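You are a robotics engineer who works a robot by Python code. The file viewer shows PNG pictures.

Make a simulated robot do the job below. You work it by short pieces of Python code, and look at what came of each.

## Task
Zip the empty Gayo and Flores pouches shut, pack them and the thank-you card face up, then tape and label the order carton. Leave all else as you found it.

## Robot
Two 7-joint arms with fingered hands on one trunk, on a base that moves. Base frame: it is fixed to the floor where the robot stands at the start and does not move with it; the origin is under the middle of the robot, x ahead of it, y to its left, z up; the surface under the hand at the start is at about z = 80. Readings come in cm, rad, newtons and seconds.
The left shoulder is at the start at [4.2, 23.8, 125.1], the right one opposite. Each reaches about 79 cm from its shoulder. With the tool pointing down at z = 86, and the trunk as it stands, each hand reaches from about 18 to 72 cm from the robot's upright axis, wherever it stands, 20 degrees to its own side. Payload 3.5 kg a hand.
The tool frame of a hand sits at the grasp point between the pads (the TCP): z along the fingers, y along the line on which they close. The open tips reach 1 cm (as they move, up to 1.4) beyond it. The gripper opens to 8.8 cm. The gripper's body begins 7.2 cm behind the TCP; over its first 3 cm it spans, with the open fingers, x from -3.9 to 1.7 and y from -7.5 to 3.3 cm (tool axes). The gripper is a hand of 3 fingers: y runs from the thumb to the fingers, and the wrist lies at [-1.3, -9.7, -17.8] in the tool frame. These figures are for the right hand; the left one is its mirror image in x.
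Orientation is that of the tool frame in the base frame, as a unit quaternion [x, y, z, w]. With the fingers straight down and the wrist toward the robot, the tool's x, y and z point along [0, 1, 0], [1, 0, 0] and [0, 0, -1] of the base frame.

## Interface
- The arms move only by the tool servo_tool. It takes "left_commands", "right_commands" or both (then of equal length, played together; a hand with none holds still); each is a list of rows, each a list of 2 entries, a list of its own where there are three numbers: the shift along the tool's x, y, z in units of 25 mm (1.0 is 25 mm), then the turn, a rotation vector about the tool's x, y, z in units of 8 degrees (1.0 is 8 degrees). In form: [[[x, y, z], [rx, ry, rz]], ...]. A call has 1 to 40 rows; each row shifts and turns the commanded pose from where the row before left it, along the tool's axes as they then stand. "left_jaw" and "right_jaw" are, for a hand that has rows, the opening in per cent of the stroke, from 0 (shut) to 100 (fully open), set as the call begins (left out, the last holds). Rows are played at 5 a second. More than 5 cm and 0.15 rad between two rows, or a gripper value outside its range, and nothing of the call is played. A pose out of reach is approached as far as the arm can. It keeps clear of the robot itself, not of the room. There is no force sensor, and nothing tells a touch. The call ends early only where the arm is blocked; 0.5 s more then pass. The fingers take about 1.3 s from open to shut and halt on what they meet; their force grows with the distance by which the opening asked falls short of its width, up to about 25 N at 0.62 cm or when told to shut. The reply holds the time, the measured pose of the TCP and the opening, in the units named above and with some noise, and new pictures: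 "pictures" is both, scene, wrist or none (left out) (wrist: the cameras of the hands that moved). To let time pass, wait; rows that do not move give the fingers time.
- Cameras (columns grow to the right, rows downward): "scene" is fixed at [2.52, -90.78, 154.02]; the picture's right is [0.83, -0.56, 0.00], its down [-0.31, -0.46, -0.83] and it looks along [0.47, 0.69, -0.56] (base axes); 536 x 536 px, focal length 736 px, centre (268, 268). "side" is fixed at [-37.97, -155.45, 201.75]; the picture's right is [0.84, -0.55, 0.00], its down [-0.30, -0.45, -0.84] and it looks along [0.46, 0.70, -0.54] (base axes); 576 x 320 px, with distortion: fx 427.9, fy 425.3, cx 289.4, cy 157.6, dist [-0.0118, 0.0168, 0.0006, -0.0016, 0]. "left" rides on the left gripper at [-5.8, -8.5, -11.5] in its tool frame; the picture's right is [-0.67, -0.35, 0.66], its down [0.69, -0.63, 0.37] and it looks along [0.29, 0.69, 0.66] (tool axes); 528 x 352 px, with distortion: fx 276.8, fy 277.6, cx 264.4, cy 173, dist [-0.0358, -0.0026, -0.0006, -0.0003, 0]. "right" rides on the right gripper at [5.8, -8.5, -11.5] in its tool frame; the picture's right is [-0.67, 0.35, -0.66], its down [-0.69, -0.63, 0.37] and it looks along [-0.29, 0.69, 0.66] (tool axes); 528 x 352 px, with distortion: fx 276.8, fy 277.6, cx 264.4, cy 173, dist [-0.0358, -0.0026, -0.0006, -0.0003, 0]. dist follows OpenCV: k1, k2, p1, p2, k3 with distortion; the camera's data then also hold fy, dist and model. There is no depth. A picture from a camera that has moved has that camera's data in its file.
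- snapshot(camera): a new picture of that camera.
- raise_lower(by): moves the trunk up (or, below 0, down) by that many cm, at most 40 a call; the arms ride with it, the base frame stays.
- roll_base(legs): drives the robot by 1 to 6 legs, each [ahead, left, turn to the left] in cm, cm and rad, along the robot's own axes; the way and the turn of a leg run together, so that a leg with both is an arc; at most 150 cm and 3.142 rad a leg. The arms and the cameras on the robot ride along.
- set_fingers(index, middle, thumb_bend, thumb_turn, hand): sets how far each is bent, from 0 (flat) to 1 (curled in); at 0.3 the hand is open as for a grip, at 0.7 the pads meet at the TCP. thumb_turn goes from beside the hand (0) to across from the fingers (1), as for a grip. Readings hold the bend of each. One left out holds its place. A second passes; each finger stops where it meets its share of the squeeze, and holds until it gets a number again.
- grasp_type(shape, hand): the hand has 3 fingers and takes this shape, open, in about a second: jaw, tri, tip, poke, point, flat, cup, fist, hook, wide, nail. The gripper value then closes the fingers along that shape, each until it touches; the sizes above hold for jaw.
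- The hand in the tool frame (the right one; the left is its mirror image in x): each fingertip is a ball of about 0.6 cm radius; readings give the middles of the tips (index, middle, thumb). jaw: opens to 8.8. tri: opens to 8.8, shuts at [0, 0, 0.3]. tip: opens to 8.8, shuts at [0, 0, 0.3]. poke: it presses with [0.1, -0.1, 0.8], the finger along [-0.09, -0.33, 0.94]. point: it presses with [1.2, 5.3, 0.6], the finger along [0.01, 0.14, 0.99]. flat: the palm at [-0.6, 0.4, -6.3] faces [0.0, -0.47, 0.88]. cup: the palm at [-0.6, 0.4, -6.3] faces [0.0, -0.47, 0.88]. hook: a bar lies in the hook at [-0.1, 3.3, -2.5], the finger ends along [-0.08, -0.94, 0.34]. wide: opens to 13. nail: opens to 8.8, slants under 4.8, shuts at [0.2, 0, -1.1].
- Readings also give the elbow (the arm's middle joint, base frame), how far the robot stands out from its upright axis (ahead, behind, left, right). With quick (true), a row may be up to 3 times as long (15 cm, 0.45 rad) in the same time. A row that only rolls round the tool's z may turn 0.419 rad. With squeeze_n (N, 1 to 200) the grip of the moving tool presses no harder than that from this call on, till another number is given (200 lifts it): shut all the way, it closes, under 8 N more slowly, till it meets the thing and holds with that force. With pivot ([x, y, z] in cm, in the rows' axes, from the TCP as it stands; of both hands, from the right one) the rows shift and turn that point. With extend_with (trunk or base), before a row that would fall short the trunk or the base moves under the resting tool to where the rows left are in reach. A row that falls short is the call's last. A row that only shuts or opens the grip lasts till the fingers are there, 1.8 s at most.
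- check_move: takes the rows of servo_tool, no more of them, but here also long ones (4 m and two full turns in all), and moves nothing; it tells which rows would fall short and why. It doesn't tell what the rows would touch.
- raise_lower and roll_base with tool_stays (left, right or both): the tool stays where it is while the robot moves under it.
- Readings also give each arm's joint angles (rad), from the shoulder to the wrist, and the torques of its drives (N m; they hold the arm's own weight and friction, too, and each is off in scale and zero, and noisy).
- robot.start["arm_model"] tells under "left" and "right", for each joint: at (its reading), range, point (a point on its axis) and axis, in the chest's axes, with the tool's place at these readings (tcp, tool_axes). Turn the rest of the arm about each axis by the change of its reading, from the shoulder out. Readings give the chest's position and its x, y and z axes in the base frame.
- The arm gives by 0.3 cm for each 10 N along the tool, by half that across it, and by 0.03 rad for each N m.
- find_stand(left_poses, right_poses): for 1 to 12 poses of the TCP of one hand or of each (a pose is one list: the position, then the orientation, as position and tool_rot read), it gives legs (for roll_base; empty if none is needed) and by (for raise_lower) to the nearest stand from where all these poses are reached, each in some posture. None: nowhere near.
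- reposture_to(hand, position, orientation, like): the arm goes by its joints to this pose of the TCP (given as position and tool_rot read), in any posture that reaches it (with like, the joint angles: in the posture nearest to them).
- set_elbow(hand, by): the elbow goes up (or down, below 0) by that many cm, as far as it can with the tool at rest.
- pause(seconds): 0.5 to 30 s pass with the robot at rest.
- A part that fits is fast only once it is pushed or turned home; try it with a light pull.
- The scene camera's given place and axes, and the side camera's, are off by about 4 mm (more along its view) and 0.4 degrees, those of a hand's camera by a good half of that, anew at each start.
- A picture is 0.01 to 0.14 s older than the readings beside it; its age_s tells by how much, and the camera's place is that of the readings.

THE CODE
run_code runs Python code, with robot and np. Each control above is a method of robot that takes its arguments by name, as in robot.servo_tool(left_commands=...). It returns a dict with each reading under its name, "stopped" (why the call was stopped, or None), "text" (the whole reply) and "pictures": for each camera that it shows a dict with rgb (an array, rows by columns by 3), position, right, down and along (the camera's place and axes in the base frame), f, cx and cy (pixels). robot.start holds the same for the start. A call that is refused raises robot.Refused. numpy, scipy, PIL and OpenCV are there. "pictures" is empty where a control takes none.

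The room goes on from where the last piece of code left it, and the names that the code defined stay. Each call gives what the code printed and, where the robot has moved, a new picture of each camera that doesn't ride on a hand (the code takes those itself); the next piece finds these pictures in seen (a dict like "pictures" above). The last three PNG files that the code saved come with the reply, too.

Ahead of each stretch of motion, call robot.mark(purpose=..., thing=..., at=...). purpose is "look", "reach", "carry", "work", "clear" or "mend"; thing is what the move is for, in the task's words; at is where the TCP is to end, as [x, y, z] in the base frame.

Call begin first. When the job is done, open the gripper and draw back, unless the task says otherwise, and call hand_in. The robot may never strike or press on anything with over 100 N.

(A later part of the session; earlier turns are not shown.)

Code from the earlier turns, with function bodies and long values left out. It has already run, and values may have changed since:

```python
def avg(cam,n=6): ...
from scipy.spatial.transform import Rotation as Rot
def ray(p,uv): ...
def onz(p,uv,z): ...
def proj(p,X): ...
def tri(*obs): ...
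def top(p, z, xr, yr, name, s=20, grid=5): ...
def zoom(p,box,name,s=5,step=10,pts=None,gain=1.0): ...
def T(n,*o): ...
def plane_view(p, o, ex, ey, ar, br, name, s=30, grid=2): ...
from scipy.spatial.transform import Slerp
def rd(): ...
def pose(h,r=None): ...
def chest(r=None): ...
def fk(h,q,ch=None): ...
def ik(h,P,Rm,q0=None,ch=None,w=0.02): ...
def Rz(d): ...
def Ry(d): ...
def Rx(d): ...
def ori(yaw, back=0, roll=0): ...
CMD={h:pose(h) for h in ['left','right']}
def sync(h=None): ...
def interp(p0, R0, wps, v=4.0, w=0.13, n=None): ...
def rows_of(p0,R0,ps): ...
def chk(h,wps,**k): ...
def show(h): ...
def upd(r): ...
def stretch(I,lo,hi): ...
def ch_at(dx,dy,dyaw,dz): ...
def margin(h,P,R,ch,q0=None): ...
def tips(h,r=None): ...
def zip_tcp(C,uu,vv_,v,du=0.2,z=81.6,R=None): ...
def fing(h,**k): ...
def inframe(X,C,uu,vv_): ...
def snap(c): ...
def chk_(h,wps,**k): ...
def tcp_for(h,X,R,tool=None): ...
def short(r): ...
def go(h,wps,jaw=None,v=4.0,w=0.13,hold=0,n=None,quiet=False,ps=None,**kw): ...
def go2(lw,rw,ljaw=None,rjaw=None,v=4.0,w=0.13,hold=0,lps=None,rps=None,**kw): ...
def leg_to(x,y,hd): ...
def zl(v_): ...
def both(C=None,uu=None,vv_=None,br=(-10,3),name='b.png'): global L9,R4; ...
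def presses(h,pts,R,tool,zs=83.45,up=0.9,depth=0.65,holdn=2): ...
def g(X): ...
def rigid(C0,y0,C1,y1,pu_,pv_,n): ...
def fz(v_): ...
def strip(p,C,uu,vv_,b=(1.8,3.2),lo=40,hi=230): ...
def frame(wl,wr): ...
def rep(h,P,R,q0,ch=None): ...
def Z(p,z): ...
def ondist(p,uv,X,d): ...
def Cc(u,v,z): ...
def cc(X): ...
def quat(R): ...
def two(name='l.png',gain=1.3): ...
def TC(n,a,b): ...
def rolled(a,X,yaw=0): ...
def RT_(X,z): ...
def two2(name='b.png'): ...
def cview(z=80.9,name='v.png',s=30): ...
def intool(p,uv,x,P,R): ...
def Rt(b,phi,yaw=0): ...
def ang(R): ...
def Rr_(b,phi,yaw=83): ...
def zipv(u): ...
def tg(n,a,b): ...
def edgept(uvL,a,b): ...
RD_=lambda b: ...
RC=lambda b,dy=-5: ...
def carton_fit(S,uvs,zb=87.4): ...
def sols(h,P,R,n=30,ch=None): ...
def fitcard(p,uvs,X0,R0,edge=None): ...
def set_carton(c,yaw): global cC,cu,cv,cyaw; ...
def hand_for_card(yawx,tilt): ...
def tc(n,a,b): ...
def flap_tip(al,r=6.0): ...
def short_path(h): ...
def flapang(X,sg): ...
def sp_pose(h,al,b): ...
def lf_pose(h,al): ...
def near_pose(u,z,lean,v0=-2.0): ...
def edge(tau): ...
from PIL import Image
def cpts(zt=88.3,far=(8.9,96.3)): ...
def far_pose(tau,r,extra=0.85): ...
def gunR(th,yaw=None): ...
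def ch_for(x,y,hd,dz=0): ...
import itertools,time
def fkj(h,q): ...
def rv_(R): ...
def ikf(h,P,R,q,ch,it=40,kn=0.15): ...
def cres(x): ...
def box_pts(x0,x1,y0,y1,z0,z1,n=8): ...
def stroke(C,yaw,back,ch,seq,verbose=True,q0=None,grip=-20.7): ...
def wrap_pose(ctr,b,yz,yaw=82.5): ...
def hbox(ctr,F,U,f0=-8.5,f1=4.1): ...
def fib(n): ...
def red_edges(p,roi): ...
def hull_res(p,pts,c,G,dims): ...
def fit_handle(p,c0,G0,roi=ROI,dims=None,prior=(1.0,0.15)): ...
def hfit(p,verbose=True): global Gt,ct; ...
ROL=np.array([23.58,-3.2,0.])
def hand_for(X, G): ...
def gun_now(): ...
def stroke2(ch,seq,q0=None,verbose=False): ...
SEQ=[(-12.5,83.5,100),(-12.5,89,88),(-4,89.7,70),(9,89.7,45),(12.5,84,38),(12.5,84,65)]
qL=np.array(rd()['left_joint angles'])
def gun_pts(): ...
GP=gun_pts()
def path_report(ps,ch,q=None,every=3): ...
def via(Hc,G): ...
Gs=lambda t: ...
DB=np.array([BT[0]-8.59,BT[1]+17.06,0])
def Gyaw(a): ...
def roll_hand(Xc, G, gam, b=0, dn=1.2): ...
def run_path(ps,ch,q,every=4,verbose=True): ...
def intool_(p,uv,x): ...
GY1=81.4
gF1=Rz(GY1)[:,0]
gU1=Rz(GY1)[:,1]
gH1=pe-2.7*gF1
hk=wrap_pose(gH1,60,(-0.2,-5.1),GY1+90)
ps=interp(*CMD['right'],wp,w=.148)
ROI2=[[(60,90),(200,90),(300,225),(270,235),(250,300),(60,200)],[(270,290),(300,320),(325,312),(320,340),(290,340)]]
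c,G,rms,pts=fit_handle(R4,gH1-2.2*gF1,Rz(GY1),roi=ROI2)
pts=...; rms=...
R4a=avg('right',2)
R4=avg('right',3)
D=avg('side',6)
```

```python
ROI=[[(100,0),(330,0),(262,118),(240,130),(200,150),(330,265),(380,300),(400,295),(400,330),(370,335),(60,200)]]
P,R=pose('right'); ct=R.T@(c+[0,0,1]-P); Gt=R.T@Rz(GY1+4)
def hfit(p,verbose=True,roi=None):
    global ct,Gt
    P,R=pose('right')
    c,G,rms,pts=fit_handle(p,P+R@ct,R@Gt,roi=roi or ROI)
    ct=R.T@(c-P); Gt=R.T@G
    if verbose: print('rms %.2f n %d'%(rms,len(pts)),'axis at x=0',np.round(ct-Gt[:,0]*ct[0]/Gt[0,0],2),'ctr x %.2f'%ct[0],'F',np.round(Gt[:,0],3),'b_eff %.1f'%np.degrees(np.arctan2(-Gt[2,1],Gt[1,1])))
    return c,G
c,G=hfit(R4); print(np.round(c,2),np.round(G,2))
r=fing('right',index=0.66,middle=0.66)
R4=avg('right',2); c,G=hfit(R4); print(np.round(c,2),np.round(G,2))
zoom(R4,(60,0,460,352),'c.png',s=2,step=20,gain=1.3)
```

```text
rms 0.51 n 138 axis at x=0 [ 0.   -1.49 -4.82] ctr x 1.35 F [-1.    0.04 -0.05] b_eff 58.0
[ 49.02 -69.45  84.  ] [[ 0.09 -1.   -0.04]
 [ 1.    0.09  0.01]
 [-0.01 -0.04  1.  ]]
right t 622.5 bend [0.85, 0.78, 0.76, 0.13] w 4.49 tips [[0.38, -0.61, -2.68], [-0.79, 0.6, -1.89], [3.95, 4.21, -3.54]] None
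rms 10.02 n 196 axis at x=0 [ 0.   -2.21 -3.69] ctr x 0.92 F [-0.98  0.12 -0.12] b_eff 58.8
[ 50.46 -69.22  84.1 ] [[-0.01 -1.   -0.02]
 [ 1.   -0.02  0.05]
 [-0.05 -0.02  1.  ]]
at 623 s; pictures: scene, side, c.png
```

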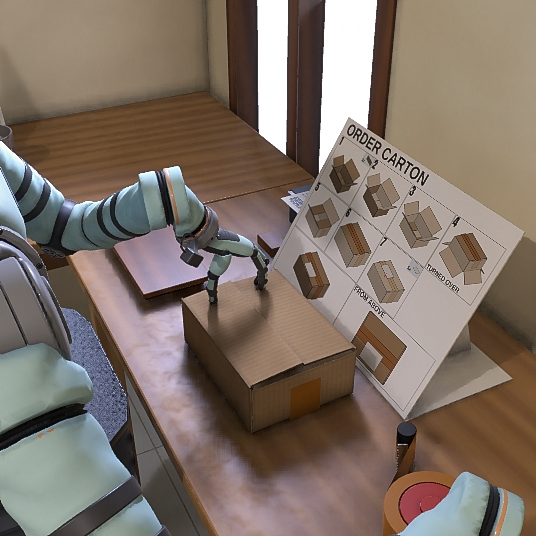

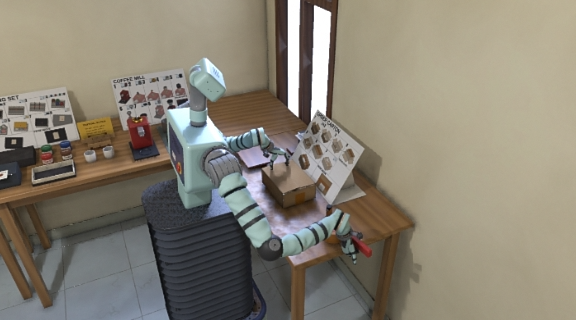

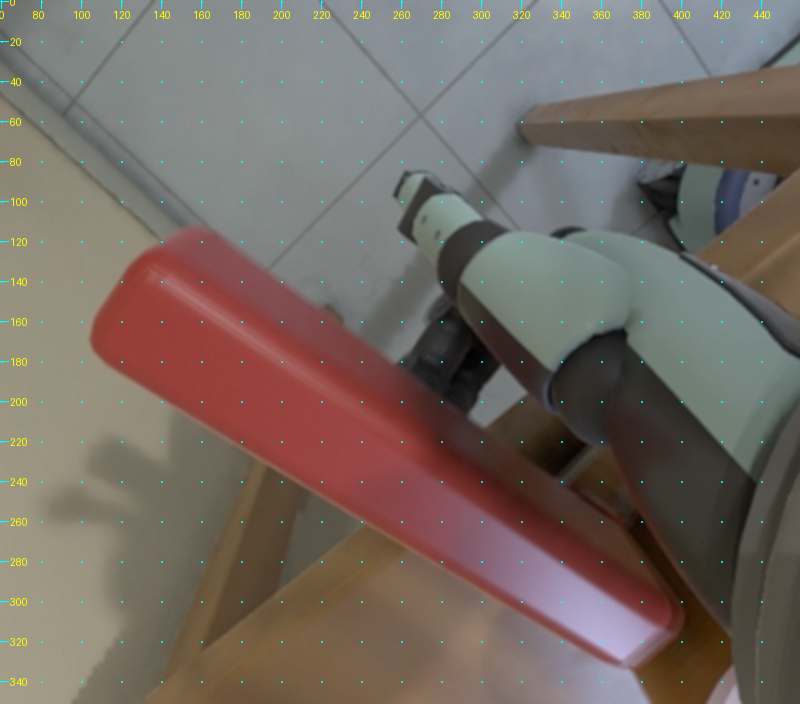

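```python
r=fing('right',index=0.55,middle=0.55)
R4=avg('right',2); D=avg('side',5)
ROI3=[[(20,60),(200,60),(262,150),(255,185),(240,200),(200,260),(20,220)],[(200,250),(360,315),(405,300),(405,345),(340,345),(200,270)]]
zoom(R4,(0,0,528,352),'a.png',s=2,step=20,gain=1.3)
zoom(D,(280,170,400,290),'b.png',s=8,step=10,gain=1.3)
```

```text
right t 624.1 bend [0.63, 0.55, 0.78, 0.24] w 4.09 tips [[0.48, 1.57, 0.01], [-0.95, 2.23, 0.25], [3.95, 4.21, -3.54]] None
at 624 s; pictures: scene, side, a.png, b.png
```

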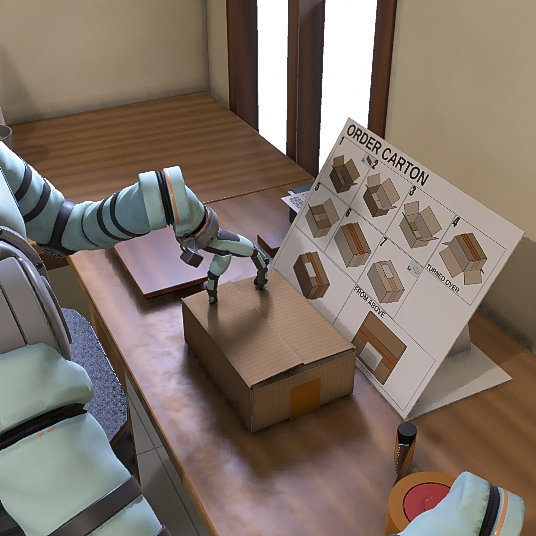

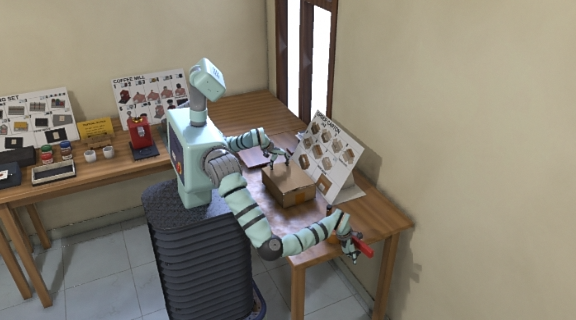

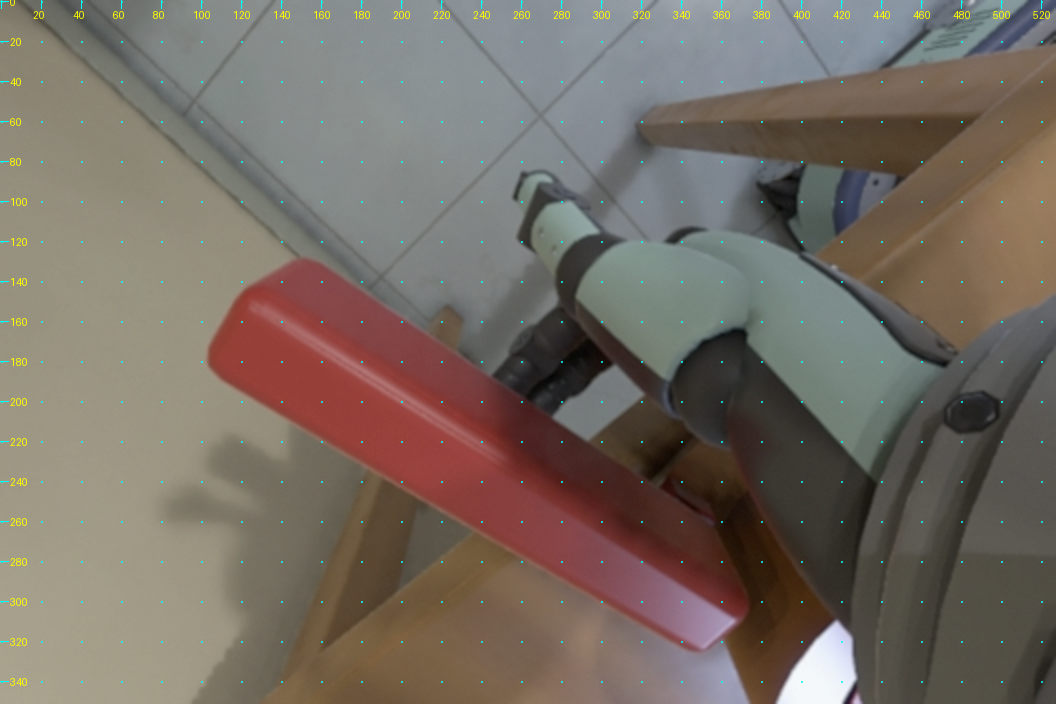

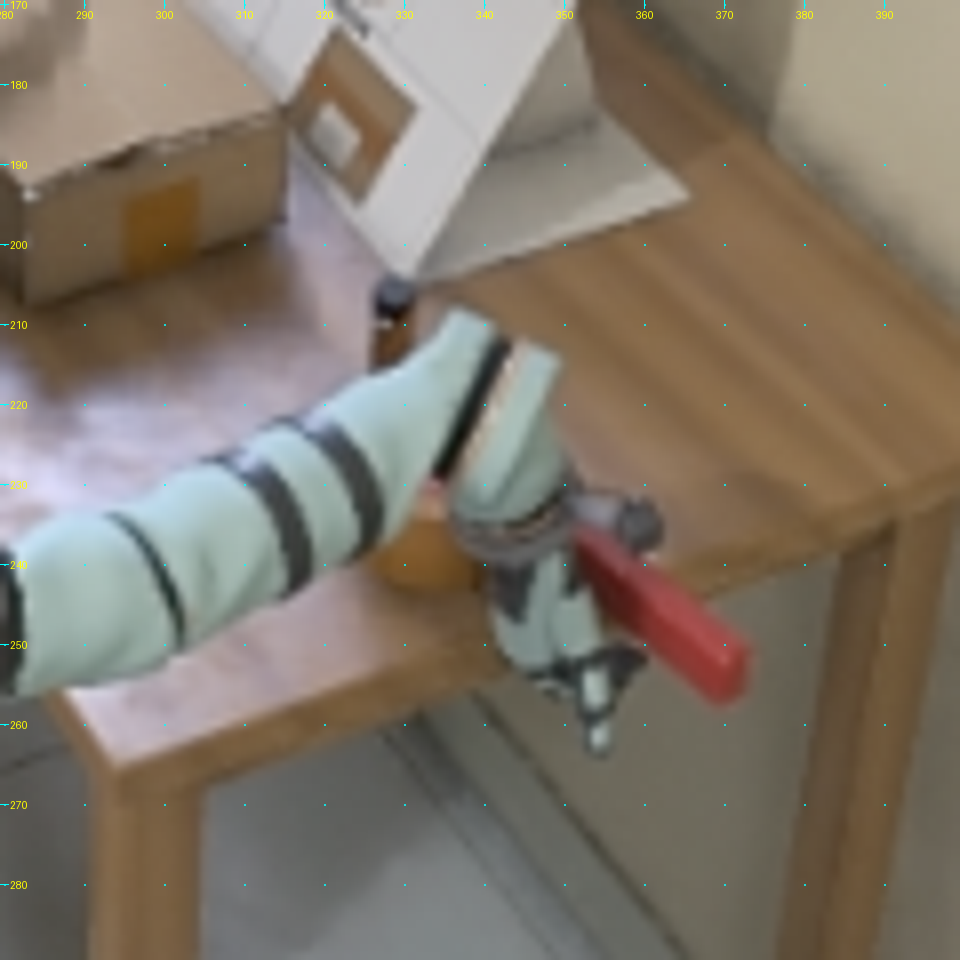

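```python
ROI4=[[(60,100),(200,100),(235,165),(225,215),(330,290),(365,285),(385,300),(360,340),(60,220)]]
c,G,rms,pts=fit_handle(R4,np.array([51.3,-68.6,82.9]),Rz(93),roi=ROI4); print(np.round(c,2),np.round(G,2),rms,len(pts))
gy=np.degrees(np.arctan2(G[1,0],G[0,0])); print(gy)
gF2=Rz(gy)[:,0]; gU2=Rz(gy)[:,1]
edge0=gH1+2.7*gF1
for f in (0.5,1.0,1.5):
    g=c+f*gF2; print(f,np.round(g,2),'to table edge',np.round((edge0-g)@gF1,2),'MCP side',np.round((edge0-(g+3.5*gU2))@gF1,2))
```

```text
[ 51.57 -69.39  82.92] [[-0.05 -0.99  0.11]
 [ 1.   -0.05 -0.01]
 [ 0.02  0.11  0.99]] 4.936789994822409 163
92.86900040990892
0.5 [ 51.55 -68.89  82.92] to table edge 3.18 MCP side 3.88
1.0 [ 51.52 -68.4   82.92] to table edge 2.69 MCP side 3.39
1.5 [ 51.5  -67.9   82.92] to table edge 2.2 MCP side 2.9
at 624 s; pictures: none, as the robot has not moved
```

```python
g=c+0.9*gF2; g[2]=82.9
tg=wrap_pose(g,60,(-1.1,-4.9),GY1+90); print(np.round(tg[0]-CMD['right'][0],2))
r=go('right',[tg+(0.9,)])
R4a=avg('right',2)
r=fing('right',index=1.0,middle=1.0)
R4=avg('right',3); D=avg('side',6)
zoom(R4a,(60,0,460,352),'c.png',s=2,step=20,gain=1.3)
zoom(R4,(0,0,528,352),'a.png',s=3,step=20,gain=1.3)
zoom(D,(280,170,400,290),'b.png',s=9,step=10,gain=1.3)
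```

```text
[ 2.69 -0.34 -0.68]
right t 625.3 pos [ 55.38 -69.03  79.55] err [0.2  0.02 0.05] rot err deg [ 0.21 -0.13  0.11] w 4.01 bend [0.55, 0.55, 0.78, 0.25] tips [[0.49, 2.18, 0.31], [-0.95, 2.23, 0.25], [3.95, 4.21, -3.54]] 
  q [0.321, 0.84, -0.169, 1.47, 1.194, -1.4, -2.58] tq [6.55, 5.79, 5.74, 4.36, -0.18, 0.05, -0.01] elbow [16.22, -63.84, 98.66] stopped None
right t 626.5 bend [0.82, 0.84, 0.76, 0.14] w 5.41 tips [[0.25, -1.33, -1.38], [-0.8, -1.46, -2.04], [3.95, 4.32, -3.6]] None
at 626 s; pictures: scene, side, c.png, a.png, b.png
```

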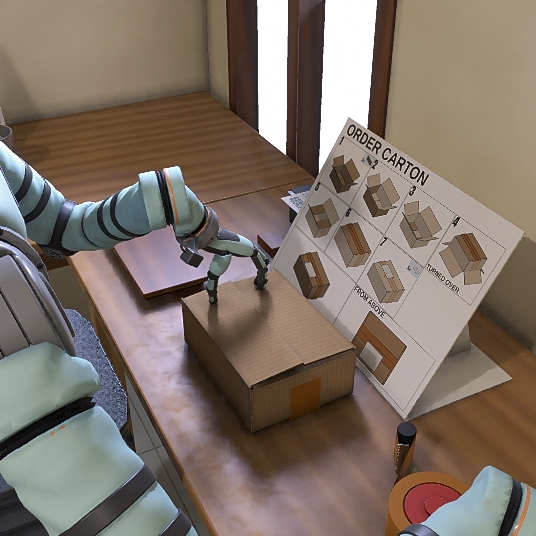

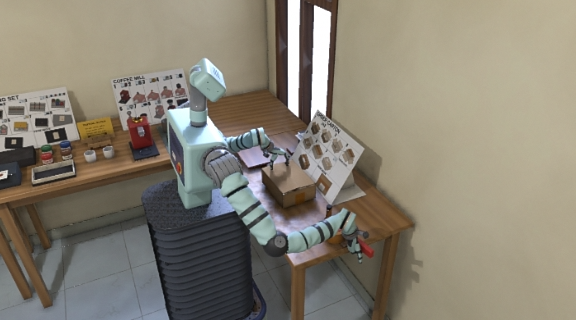

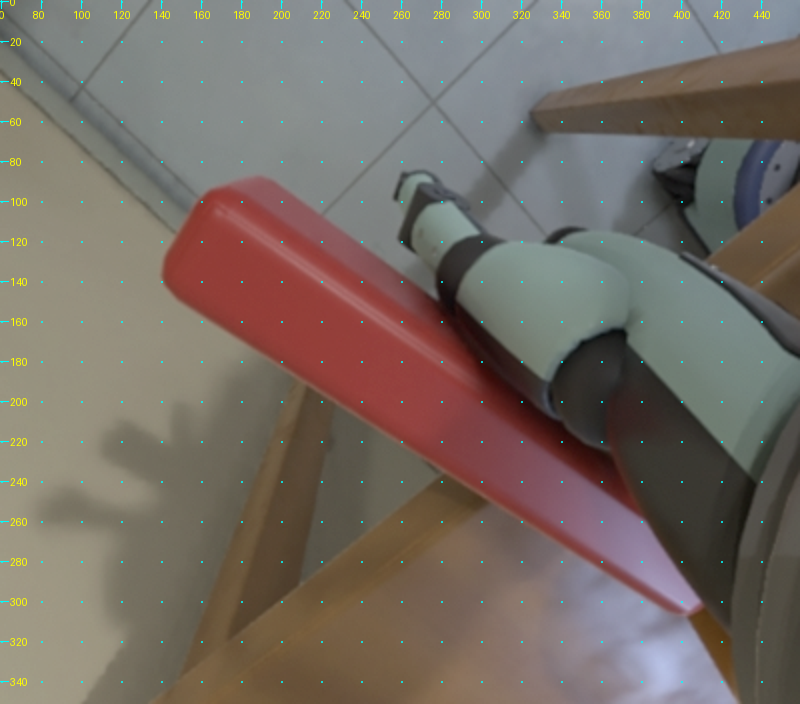

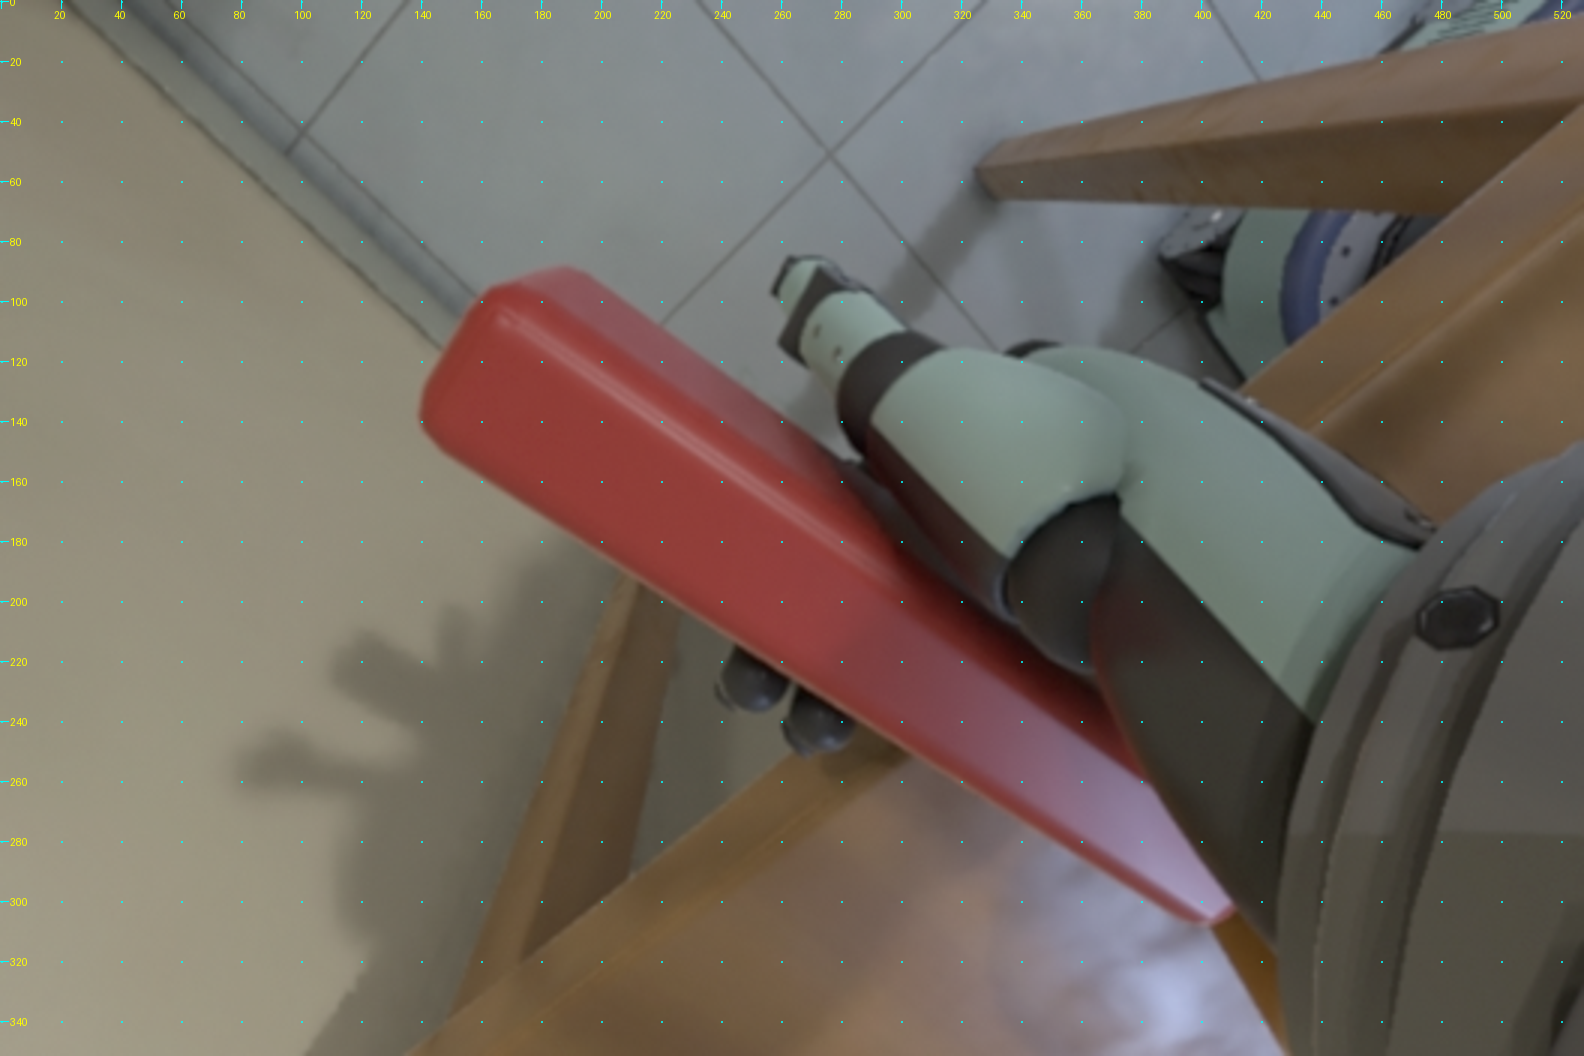

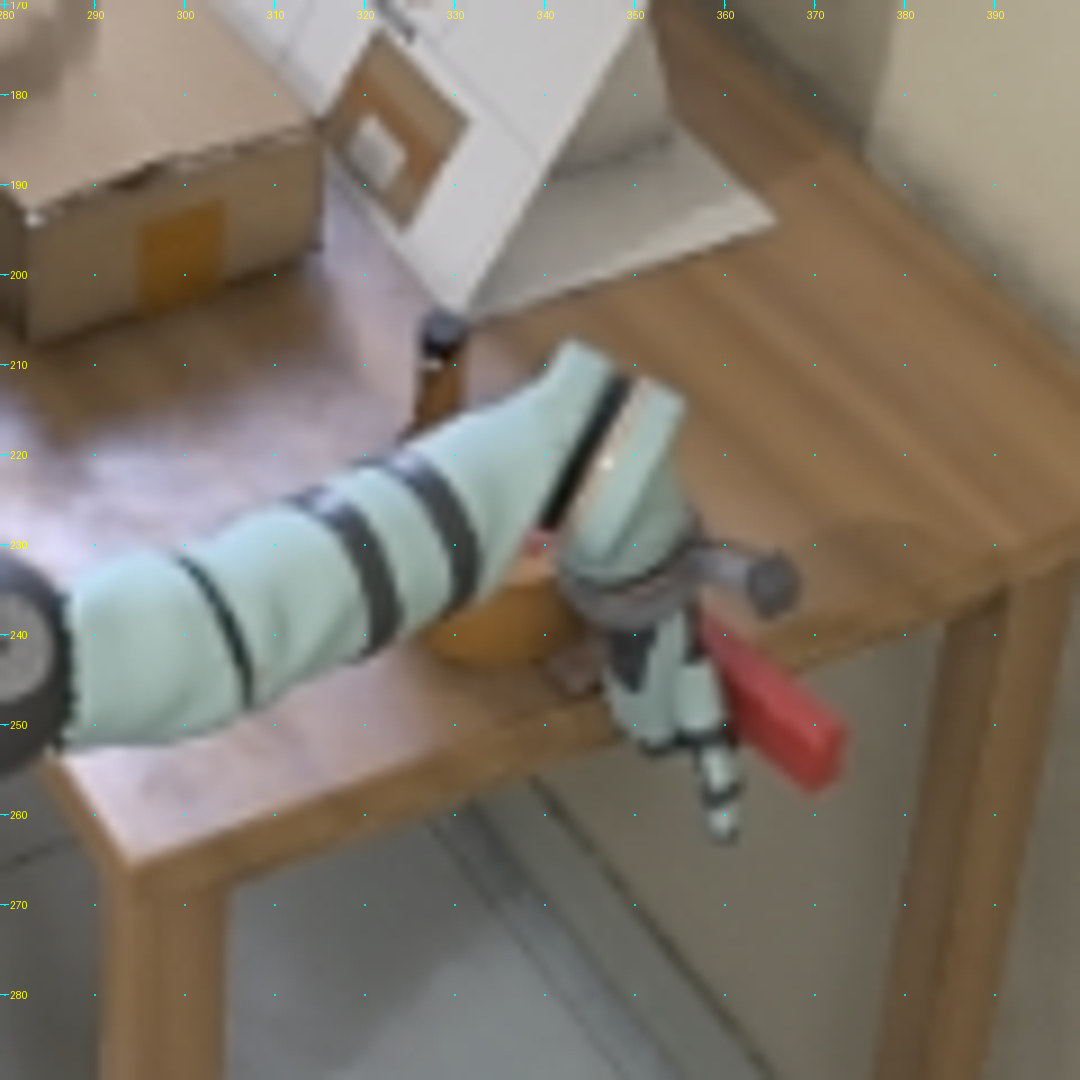

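```python
r=upd(robot.pause(seconds=1.2)); show('right')
R4=avg('right',3); D=avg('side',6)
zoom(R4,(0,0,528,352),'a.png',s=3,step=20,gain=1.3)
zoom(D,(280,170,400,290),'b.png',s=9,step=10,gain=1.3)
```

```text
right t 627.7 pos [ 55.37 -69.02  79.54] err [0.19 0.03 0.04] rot err deg [ 0.19 -0.09 -0.18] w 5.19 bend [0.91, 0.94, 0.76, 0.13] tips [[0.3, -1.4, -3.37], [-0.78, -1.36, -3.85], [3.95, 4.32, -3.6]] 
  q [0.321, 0.84, -0.169, 1.471, 1.192, -1.4, -2.574] tq [5.98, 5.56, 5.91, 4.1, -0.22, -0.02, -0.12] elbow [16.42, -63.86, 98.65] stopped None
at 628 s; pictures: scene, side, a.png, b.png
```

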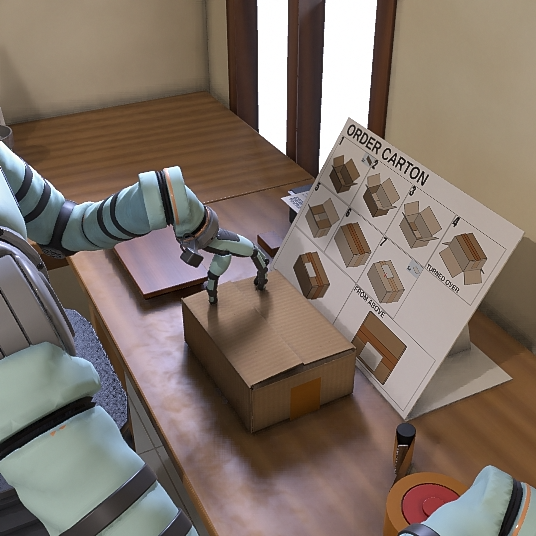

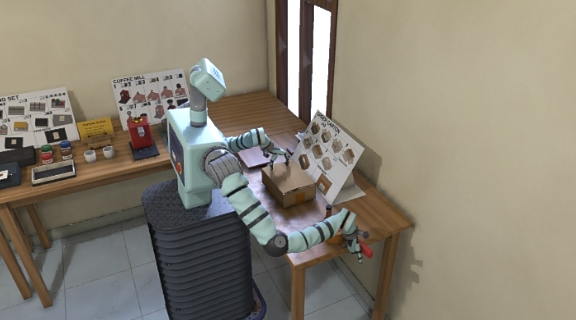

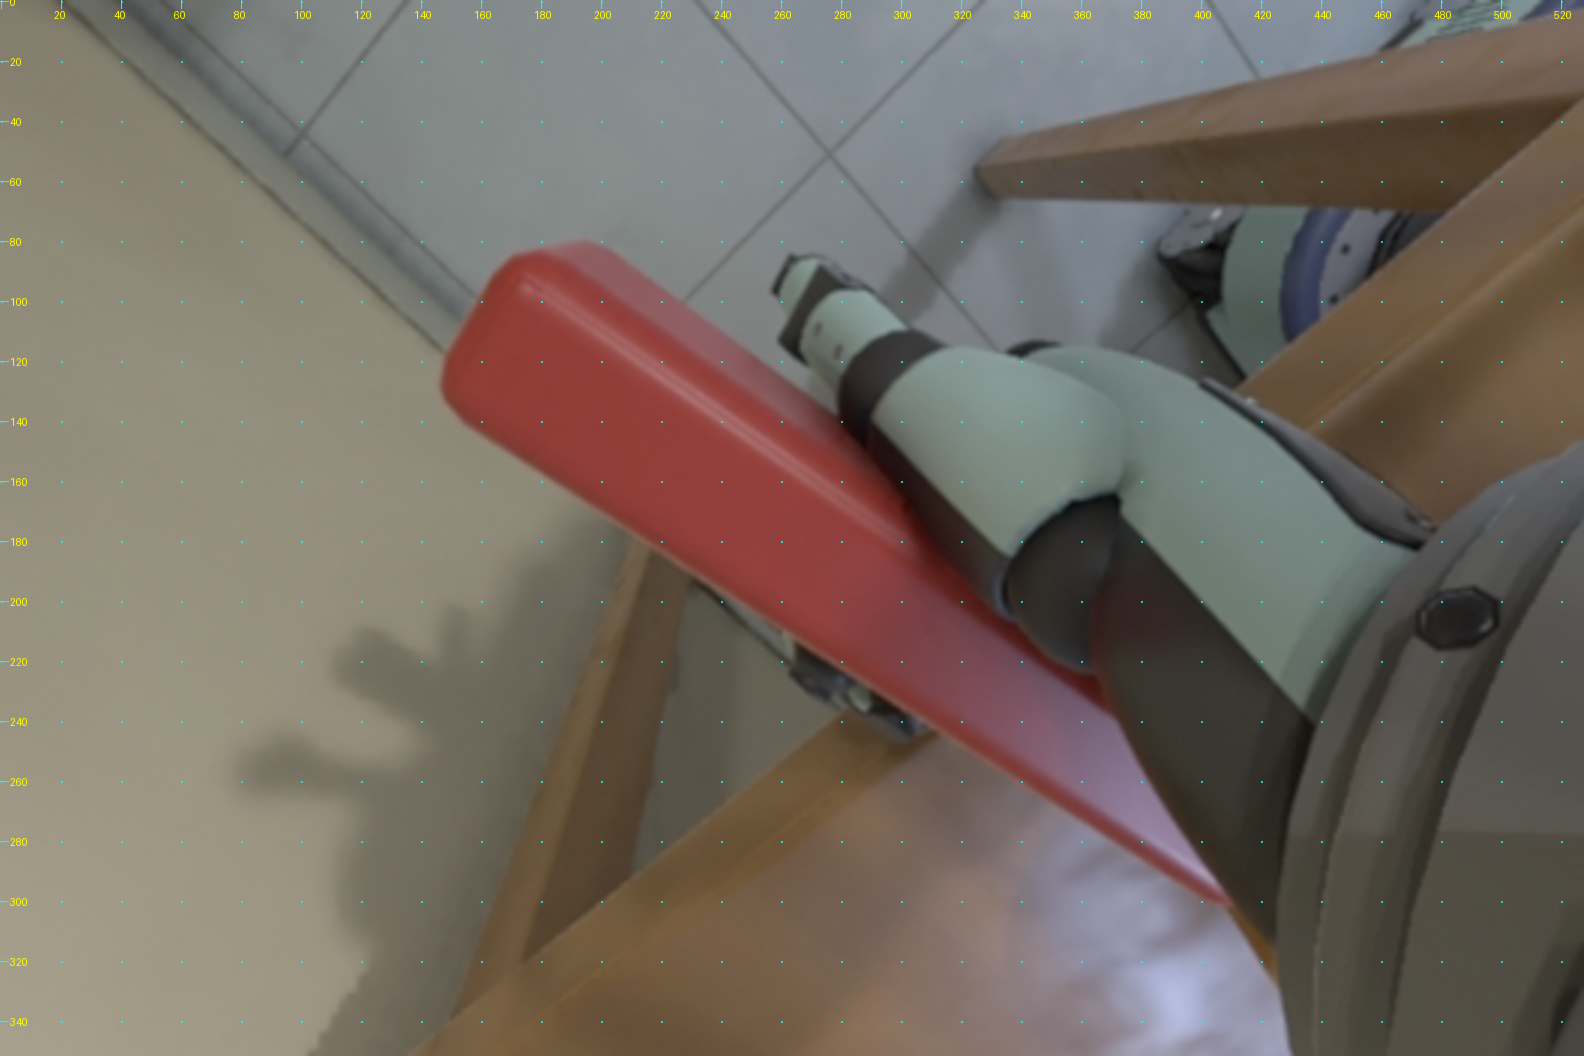

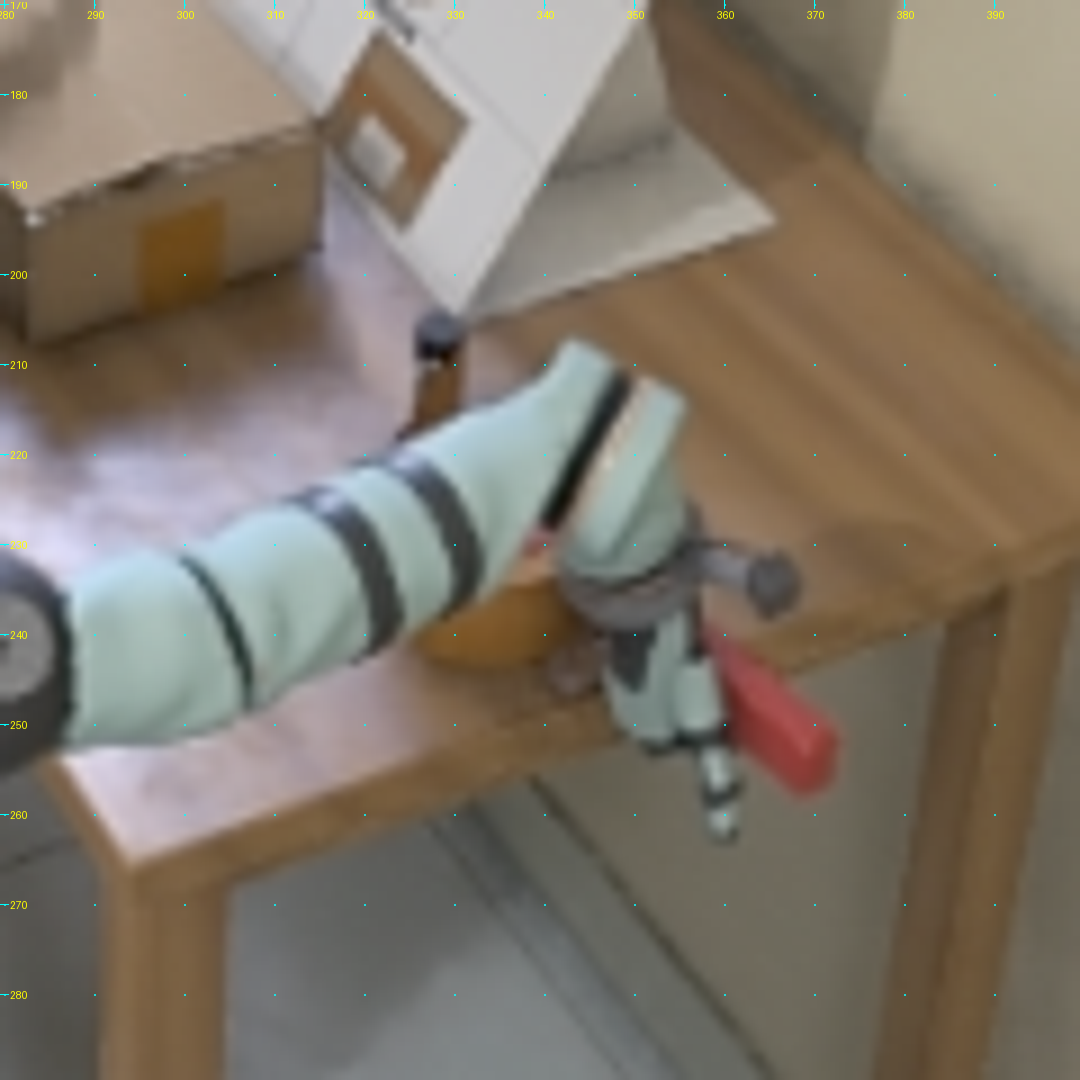

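```python
ROI=[[(90,20),(250,20),(262,105),(245,150),(215,165),(100,200)],[(215,170),(255,195),(255,215),(205,195)],[(325,240),(395,285),(390,300),(315,255)]]
P,R=pose('right'); ct=R.T@(np.array([51.1,-69.3,82.9])-P); Gt=R.T@Rz(93)
c,G=hfit(R4); print(np.round(c,2),np.round(G,2))
S=avg('scene',4); print('roller by scene',np.round(onz(S,(405,430),84.95),2),'by fit',np.round(c+G@ROL,2))
X0,G0=gun_now()
Gh=gunR(98)
def swing_pose(t,Xend,clr=1.2):
    G_=Slerp([0,1],Rot.from_matrix([G0,Gh]))([t]).as_matrix()[0]
    X=(1-t)*X0+t*np.array(Xend); low=(X+(GP-ROL)@G_.T)[:,2].min(); X[2]+=80+clr-low
    return hand_for(X,G_)
Xend=Cc(0,-17,83)-DB
SW=[swing_pose(t,Xend) for t in (0.0,0.15,0.3,0.45,0.6,0.8,1.0)]
ps=interp(*CMD['right'],SW,w=0.14); print(len(ps),np.degrees(np.linalg.norm(Rot.from_matrix(Gh@G0.T).as_rotvec()))); qe=path_report(ps,chest(),every=2)
print(chk_('right',SW))
```

```text
rms 2.16 n 112 axis at x=0 [ 0.   -0.89 -5.35] ctr x 0.94 F [-0.97  0.06 -0.22] b_eff 63.0
[ 51.29 -69.35  82.92] [[-0.07 -1.    0.05]
 [ 1.   -0.07 -0.06]
 [ 0.06  0.05  1.  ]]
roller by scene [ 54.12 -46.12  84.95] by fit [ 52.84 -45.64  84.22]
19 114.36297049619881
0 e 0.0 m 0.45 [ 0.34  0.86 -0.19  1.48  1.21 -1.41 -2.55] el [ 16. -65.  99.] wr [ 45. -66.  98.] gun z 81.2 x 42..54 y -76..-44
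2 e 0.0 m 0.33 [ 0.36  0.9  -0.24  1.49  1.1  -1.23 -2.67] el [ 17. -65. 100.] wr [ 46. -66.  99.] gun z 81.6 x 43..56 y -76..-45
4 e 0.0 m 0.26 [ 0.39  0.97 -0.32  1.51  1.   -1.03 -2.74] el [ 17. -66. 102.] wr [ 46. -66.  99.] gun z 81.2 x 44..59 y -76..-45
6 e 0.0 m 0.25 [ 0.44  1.06 -0.44  1.54  0.87 -0.83 -2.75] el [ 18. -68. 104.] wr [ 46. -65. 101.] gun z 81.2 x 46..61 y -76..-46
8 e 0.0 m 0.32 [ 0.47  1.14 -0.54  1.59  0.67 -0.66 -2.69] el [ 18. -69. 106.] wr [ 46. -65. 101.] gun z 81.1 x 46..63 y -75..-46
10 e 0.0 m 0.41 [ 0.48  1.18 -0.58  1.63  0.41 -0.52 -2.6 ] el [ 17. -69. 107.] wr [ 45. -64. 102.] gun z 81.1 x 47..63 y -73..-46
12 e 0.0 m 0.48 [ 0.46  1.19 -0.55  1.66  0.12 -0.42 -2.52] el [ 17. -69. 107.] wr [ 45. -64. 102.] gun z 81.2 x 49..64 y -71..-47
14 e 0.0 m 0.52 [ 0.36  1.12 -0.41  1.71 -0.28 -0.27 -2.48] el [ 15. -69. 105.] wr [ 43. -63. 102.] gun z 81.0 x 50..62 y -68..-48
16 e 0.0 m 0.48 [ 0.25  0.96 -0.21  1.74 -0.7  -0.04 -2.52] el [ 14. -66. 101.] wr [ 42. -63. 101.] gun z 80.9 x 51..60 y -65..-49
18 e 0.0 m 0.27 [ 0.18  0.7   0.04  1.76 -1.05  0.35 -2.74] el [ 13. -62.  95.] wr [ 41. -63. 100.] gun z 81.2 x 52..59 y -65..-50
every row is in reach
at 628 s; pictures: scene, side
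```

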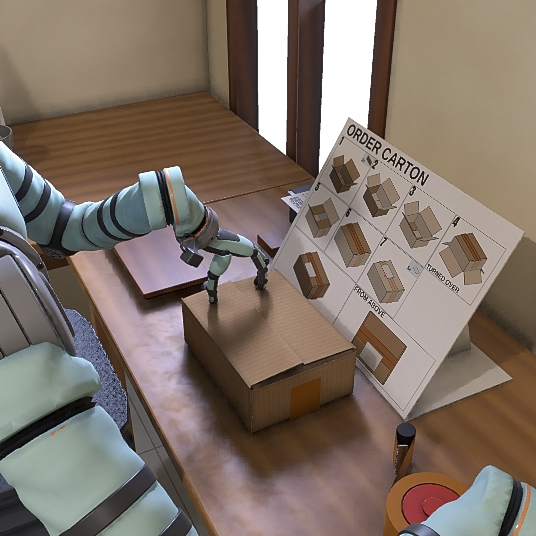

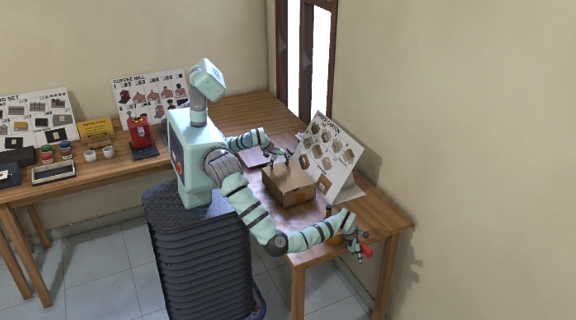

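```python
print('scene bias check: roller earlier by scene',np.round(onz(S,(402.7,400.7),84.75),2),'wrist (57.27,-41.4)')
zoom(S,(380,405,470,536),'a.png',s=9,step=10,gain=1.4)
P,R=pose('right')
bias=np.array([57.27,-41.4,0])-onz(S,(402.7,400.7),84.75)*[1,1,0]
Xr=onz(S,(405.3,430),84.75)+bias; Xr[2]=82.9; print(np.round(Xr,2))
c=np.array([51.25,-69.35,82.9]); d=Xr-c; print('dist',np.linalg.norm(d),np.linalg.norm(ROL))
gy=np.degrees(np.arctan2(d[1],d[0])-np.arctan2(ROL[1],ROL[0])); print(gy)
ct=R.T@(c-P); Gt=R.T@Rz(gy); X0,G0=gun_now()
SW=[swing_pose(t,Xend) for t in (0.0,0.15,0.3,0.45,0.6,0.8,1.0)]
qe=path_report(interp(*CMD['right'],SW,w=0.14),chest(),every=30)
res=[]
for bx,by,hd,dz in itertools.product([-3,2,7],[-6,0,6],[-0.127,0.1],[0,8]):
    ch=ch_for(bx,by,hd,dz)
    wps=[hand_for(Cc(0,vv,z),gunR(th)) for vv,z,th in SEQ]
    q=np.array([1.4,1.2,-1.9,1.9,-0.5,-1.0,-1.6]); q,e,m,_=ikf('right',*wps[0],q,ch); ms=[m]; es=[e]
    for P_,R_ in interp(*wps[0],wps[1:],v=6,w=.25):
        q,e,m,_=ikf('right',P_,R_,q,ch,it=20); ms.append(m); es.append(e)
    ql,el,ml,_=ikf('left',*CMD['left'],qL,ch)
    res.append((bx,by,hd,dz,round(float(max(es)),1),round(float(min(ms)),2),round(float(el),1),round(float(ml),2),np.round(q,1).tolist()))
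res.sort(key=lambda t:t[4]-t[5]+t[6])
for t in res[:12]: print(t)
```

```text
scene bias check: roller earlier by scene [ 57.67 -41.93  84.75] wrist (57.27,-41.4)
[ 53.91 -45.48  82.9 ]
dist 24.017414161538795 23.7961425445386
91.37152824260879
0 e 0.0 m 0.45 [ 0.34  0.86 -0.19  1.48  1.22 -1.41 -2.55] el [ 16. -65.  99.] wr [ 45. -66.  98.] gun z 81.2 x 43..55 y -76..-44
18 e 0.0 m 0.41 [ 0.18  0.88 -0.09  1.82 -0.99  0.14 -2.6 ] el [ 12. -65.  99.] wr [ 41. -62. 101.] gun z 81.2 x 52..59 y -65..-50
(2, 6, -0.127, 8, 0.0, 0.38, 0.0, 0.34, [1.6, 0.6, -2.0, 1.8, 0.0, -1.5, -2.3])
(-3, 0, 0.1, 8, 0.0, 0.36, 0.0, 0.2, [1.5, 0.7, -1.9, 1.8, 0.1, -1.5, -2.2])
(-3, 6, -0.127, 0, 0.0, 0.34, 0.0, 0.39, [1.8, 0.6, -2.0, 1.8, 0.1, -1.3, -2.3])
(2, 0, -0.127, 8, 0.0, 0.34, 0.0, 0.52, [1.6, 0.4, -2.0, 1.7, 0.2, -1.5, -2.3])
(-3, 6, -0.127, 8, 0.0, 0.33, 0.0, 0.3, [1.6, 0.5, -2.0, 1.6, -0.0, -1.3, -2.3])
(2, 6, -0.127, 0, 0.0, 0.33, 0.0, 0.4, [1.8, 0.7, -2.0, 2.0, 0.2, -1.5, -2.3])
(2, 0, -0.127, 0, 0.0, 0.3, 0.0, 0.55, [1.8, 0.5, -1.9, 1.9, 0.3, -1.5, -2.3])
(-3, -6, 0.1, 8, 0.0, 0.29, 0.0, 0.42, [1.6, 0.5, -1.9, 1.6, 0.3, -1.6, -2.3])
(-3, 0, 0.1, 0, 0.0, 0.29, 0.0, 0.31, [1.7, 0.8, -2.0, 1.9, 0.3, -1.5, -2.3])
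(-3, -6, 0.1, 0, 0.0, 0.28, 0.0, 0.49, [1.8, 0.6, -1.9, 1.8, 0.4, -1.6, -2.3])
(-3, 0, -0.127, 0, 0.0, 0.28, 0.0, 0.56, [1.8, 0.5, -2.0, 1.7, 0.3, -1.3, -2.3])
(2, -6, -0.127, 0, 0.0, 0.27, 0.0, 0.68, [1.8, 0.3, -1.9, 1.7, 0.4, -1.5, -2.3])
at 628 s; pictures: a.png
```

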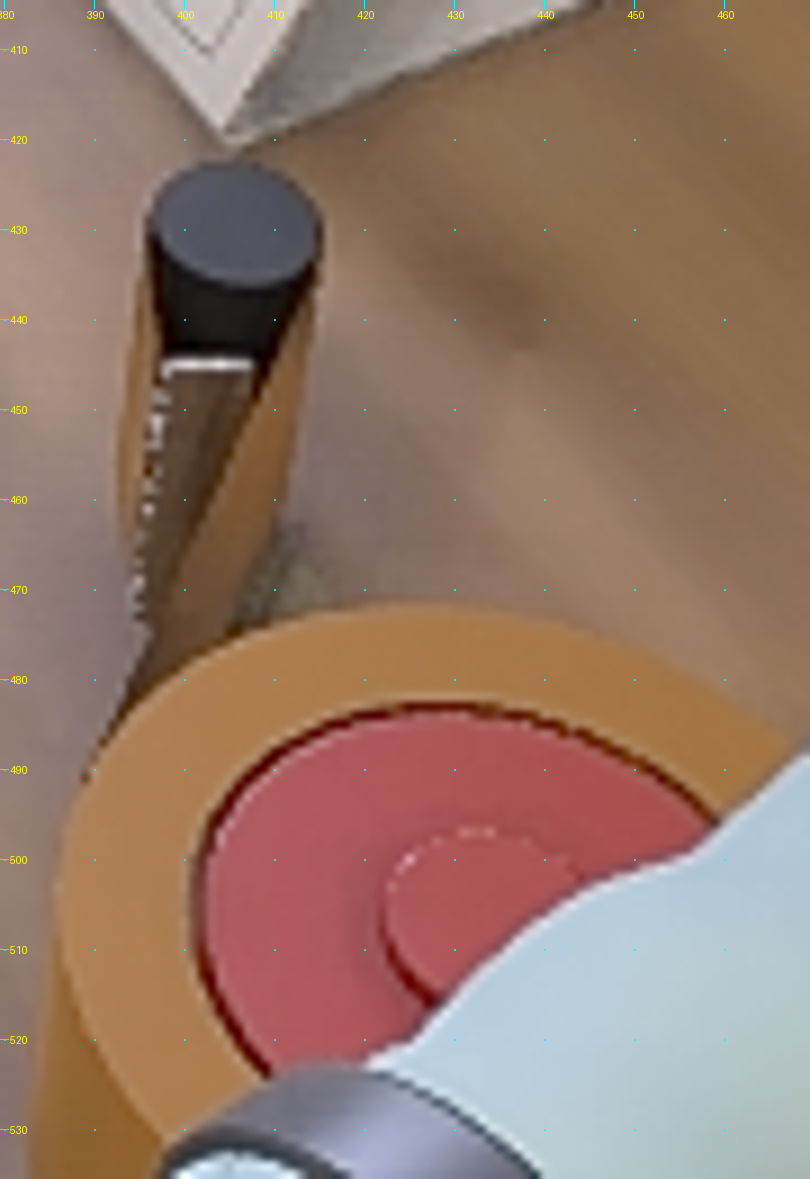

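```python
BT=(1.5,0.0,-0.127); DB=np.array([BT[0]-8.59,BT[1]+17.06,0])
Xend=Cc(0,-17,83)-DB
SW=[swing_pose(t,Xend,clr=1.8) for t in (0.0,0.15,0.3,0.45,0.6,0.8,1.0)]
robot.mark(purpose='carry',thing='tape gun',at=[round(float(x),1) for x in SW[-1][0]])
R40=R4
r=go('right',[SW[0]+(0.9,)]+SW[1:5],w=0.13)
R4=avg('right',3); D=avg('side',5)
def cmp(a,b,name='a.png'):
    I=np.hstack([a['rgb'][40:330,110:440],b['rgb'][40:330,110:440]]); I=Image.fromarray((255*(I/255.)**(1/1.3)).astype(np.uint8)).resize((660*2+330,290*2+145)); I.save(name)
cmp(R40,R4)
zoom(D,(280,130,420,270),'b.png',s=7,step=10,gain=1.3)
```

```text
right t 631.3 pos [ 64.09 -65.73 100.31] err [0.03 0.07 0.01] rot err deg [-0.16 -0.01  0.26] w 4.99 bend [0.93, 0.95, 0.76, 0.12] tips [[0.29, -1.25, -3.69], [-0.91, -1.09, -4.25], [3.78, 4.34, -3.57]] 
  q [0.405, 1.197, -0.44, 1.67, 0.417, -0.44, -2.84] tq [7.74, 7.18, 7.73, 2.95, -0.29, 0.12, -0.14] elbow [15.68, -69.02, 107.81] stopped None
at 631 s; pictures: scene, side, a.png, b.png
```

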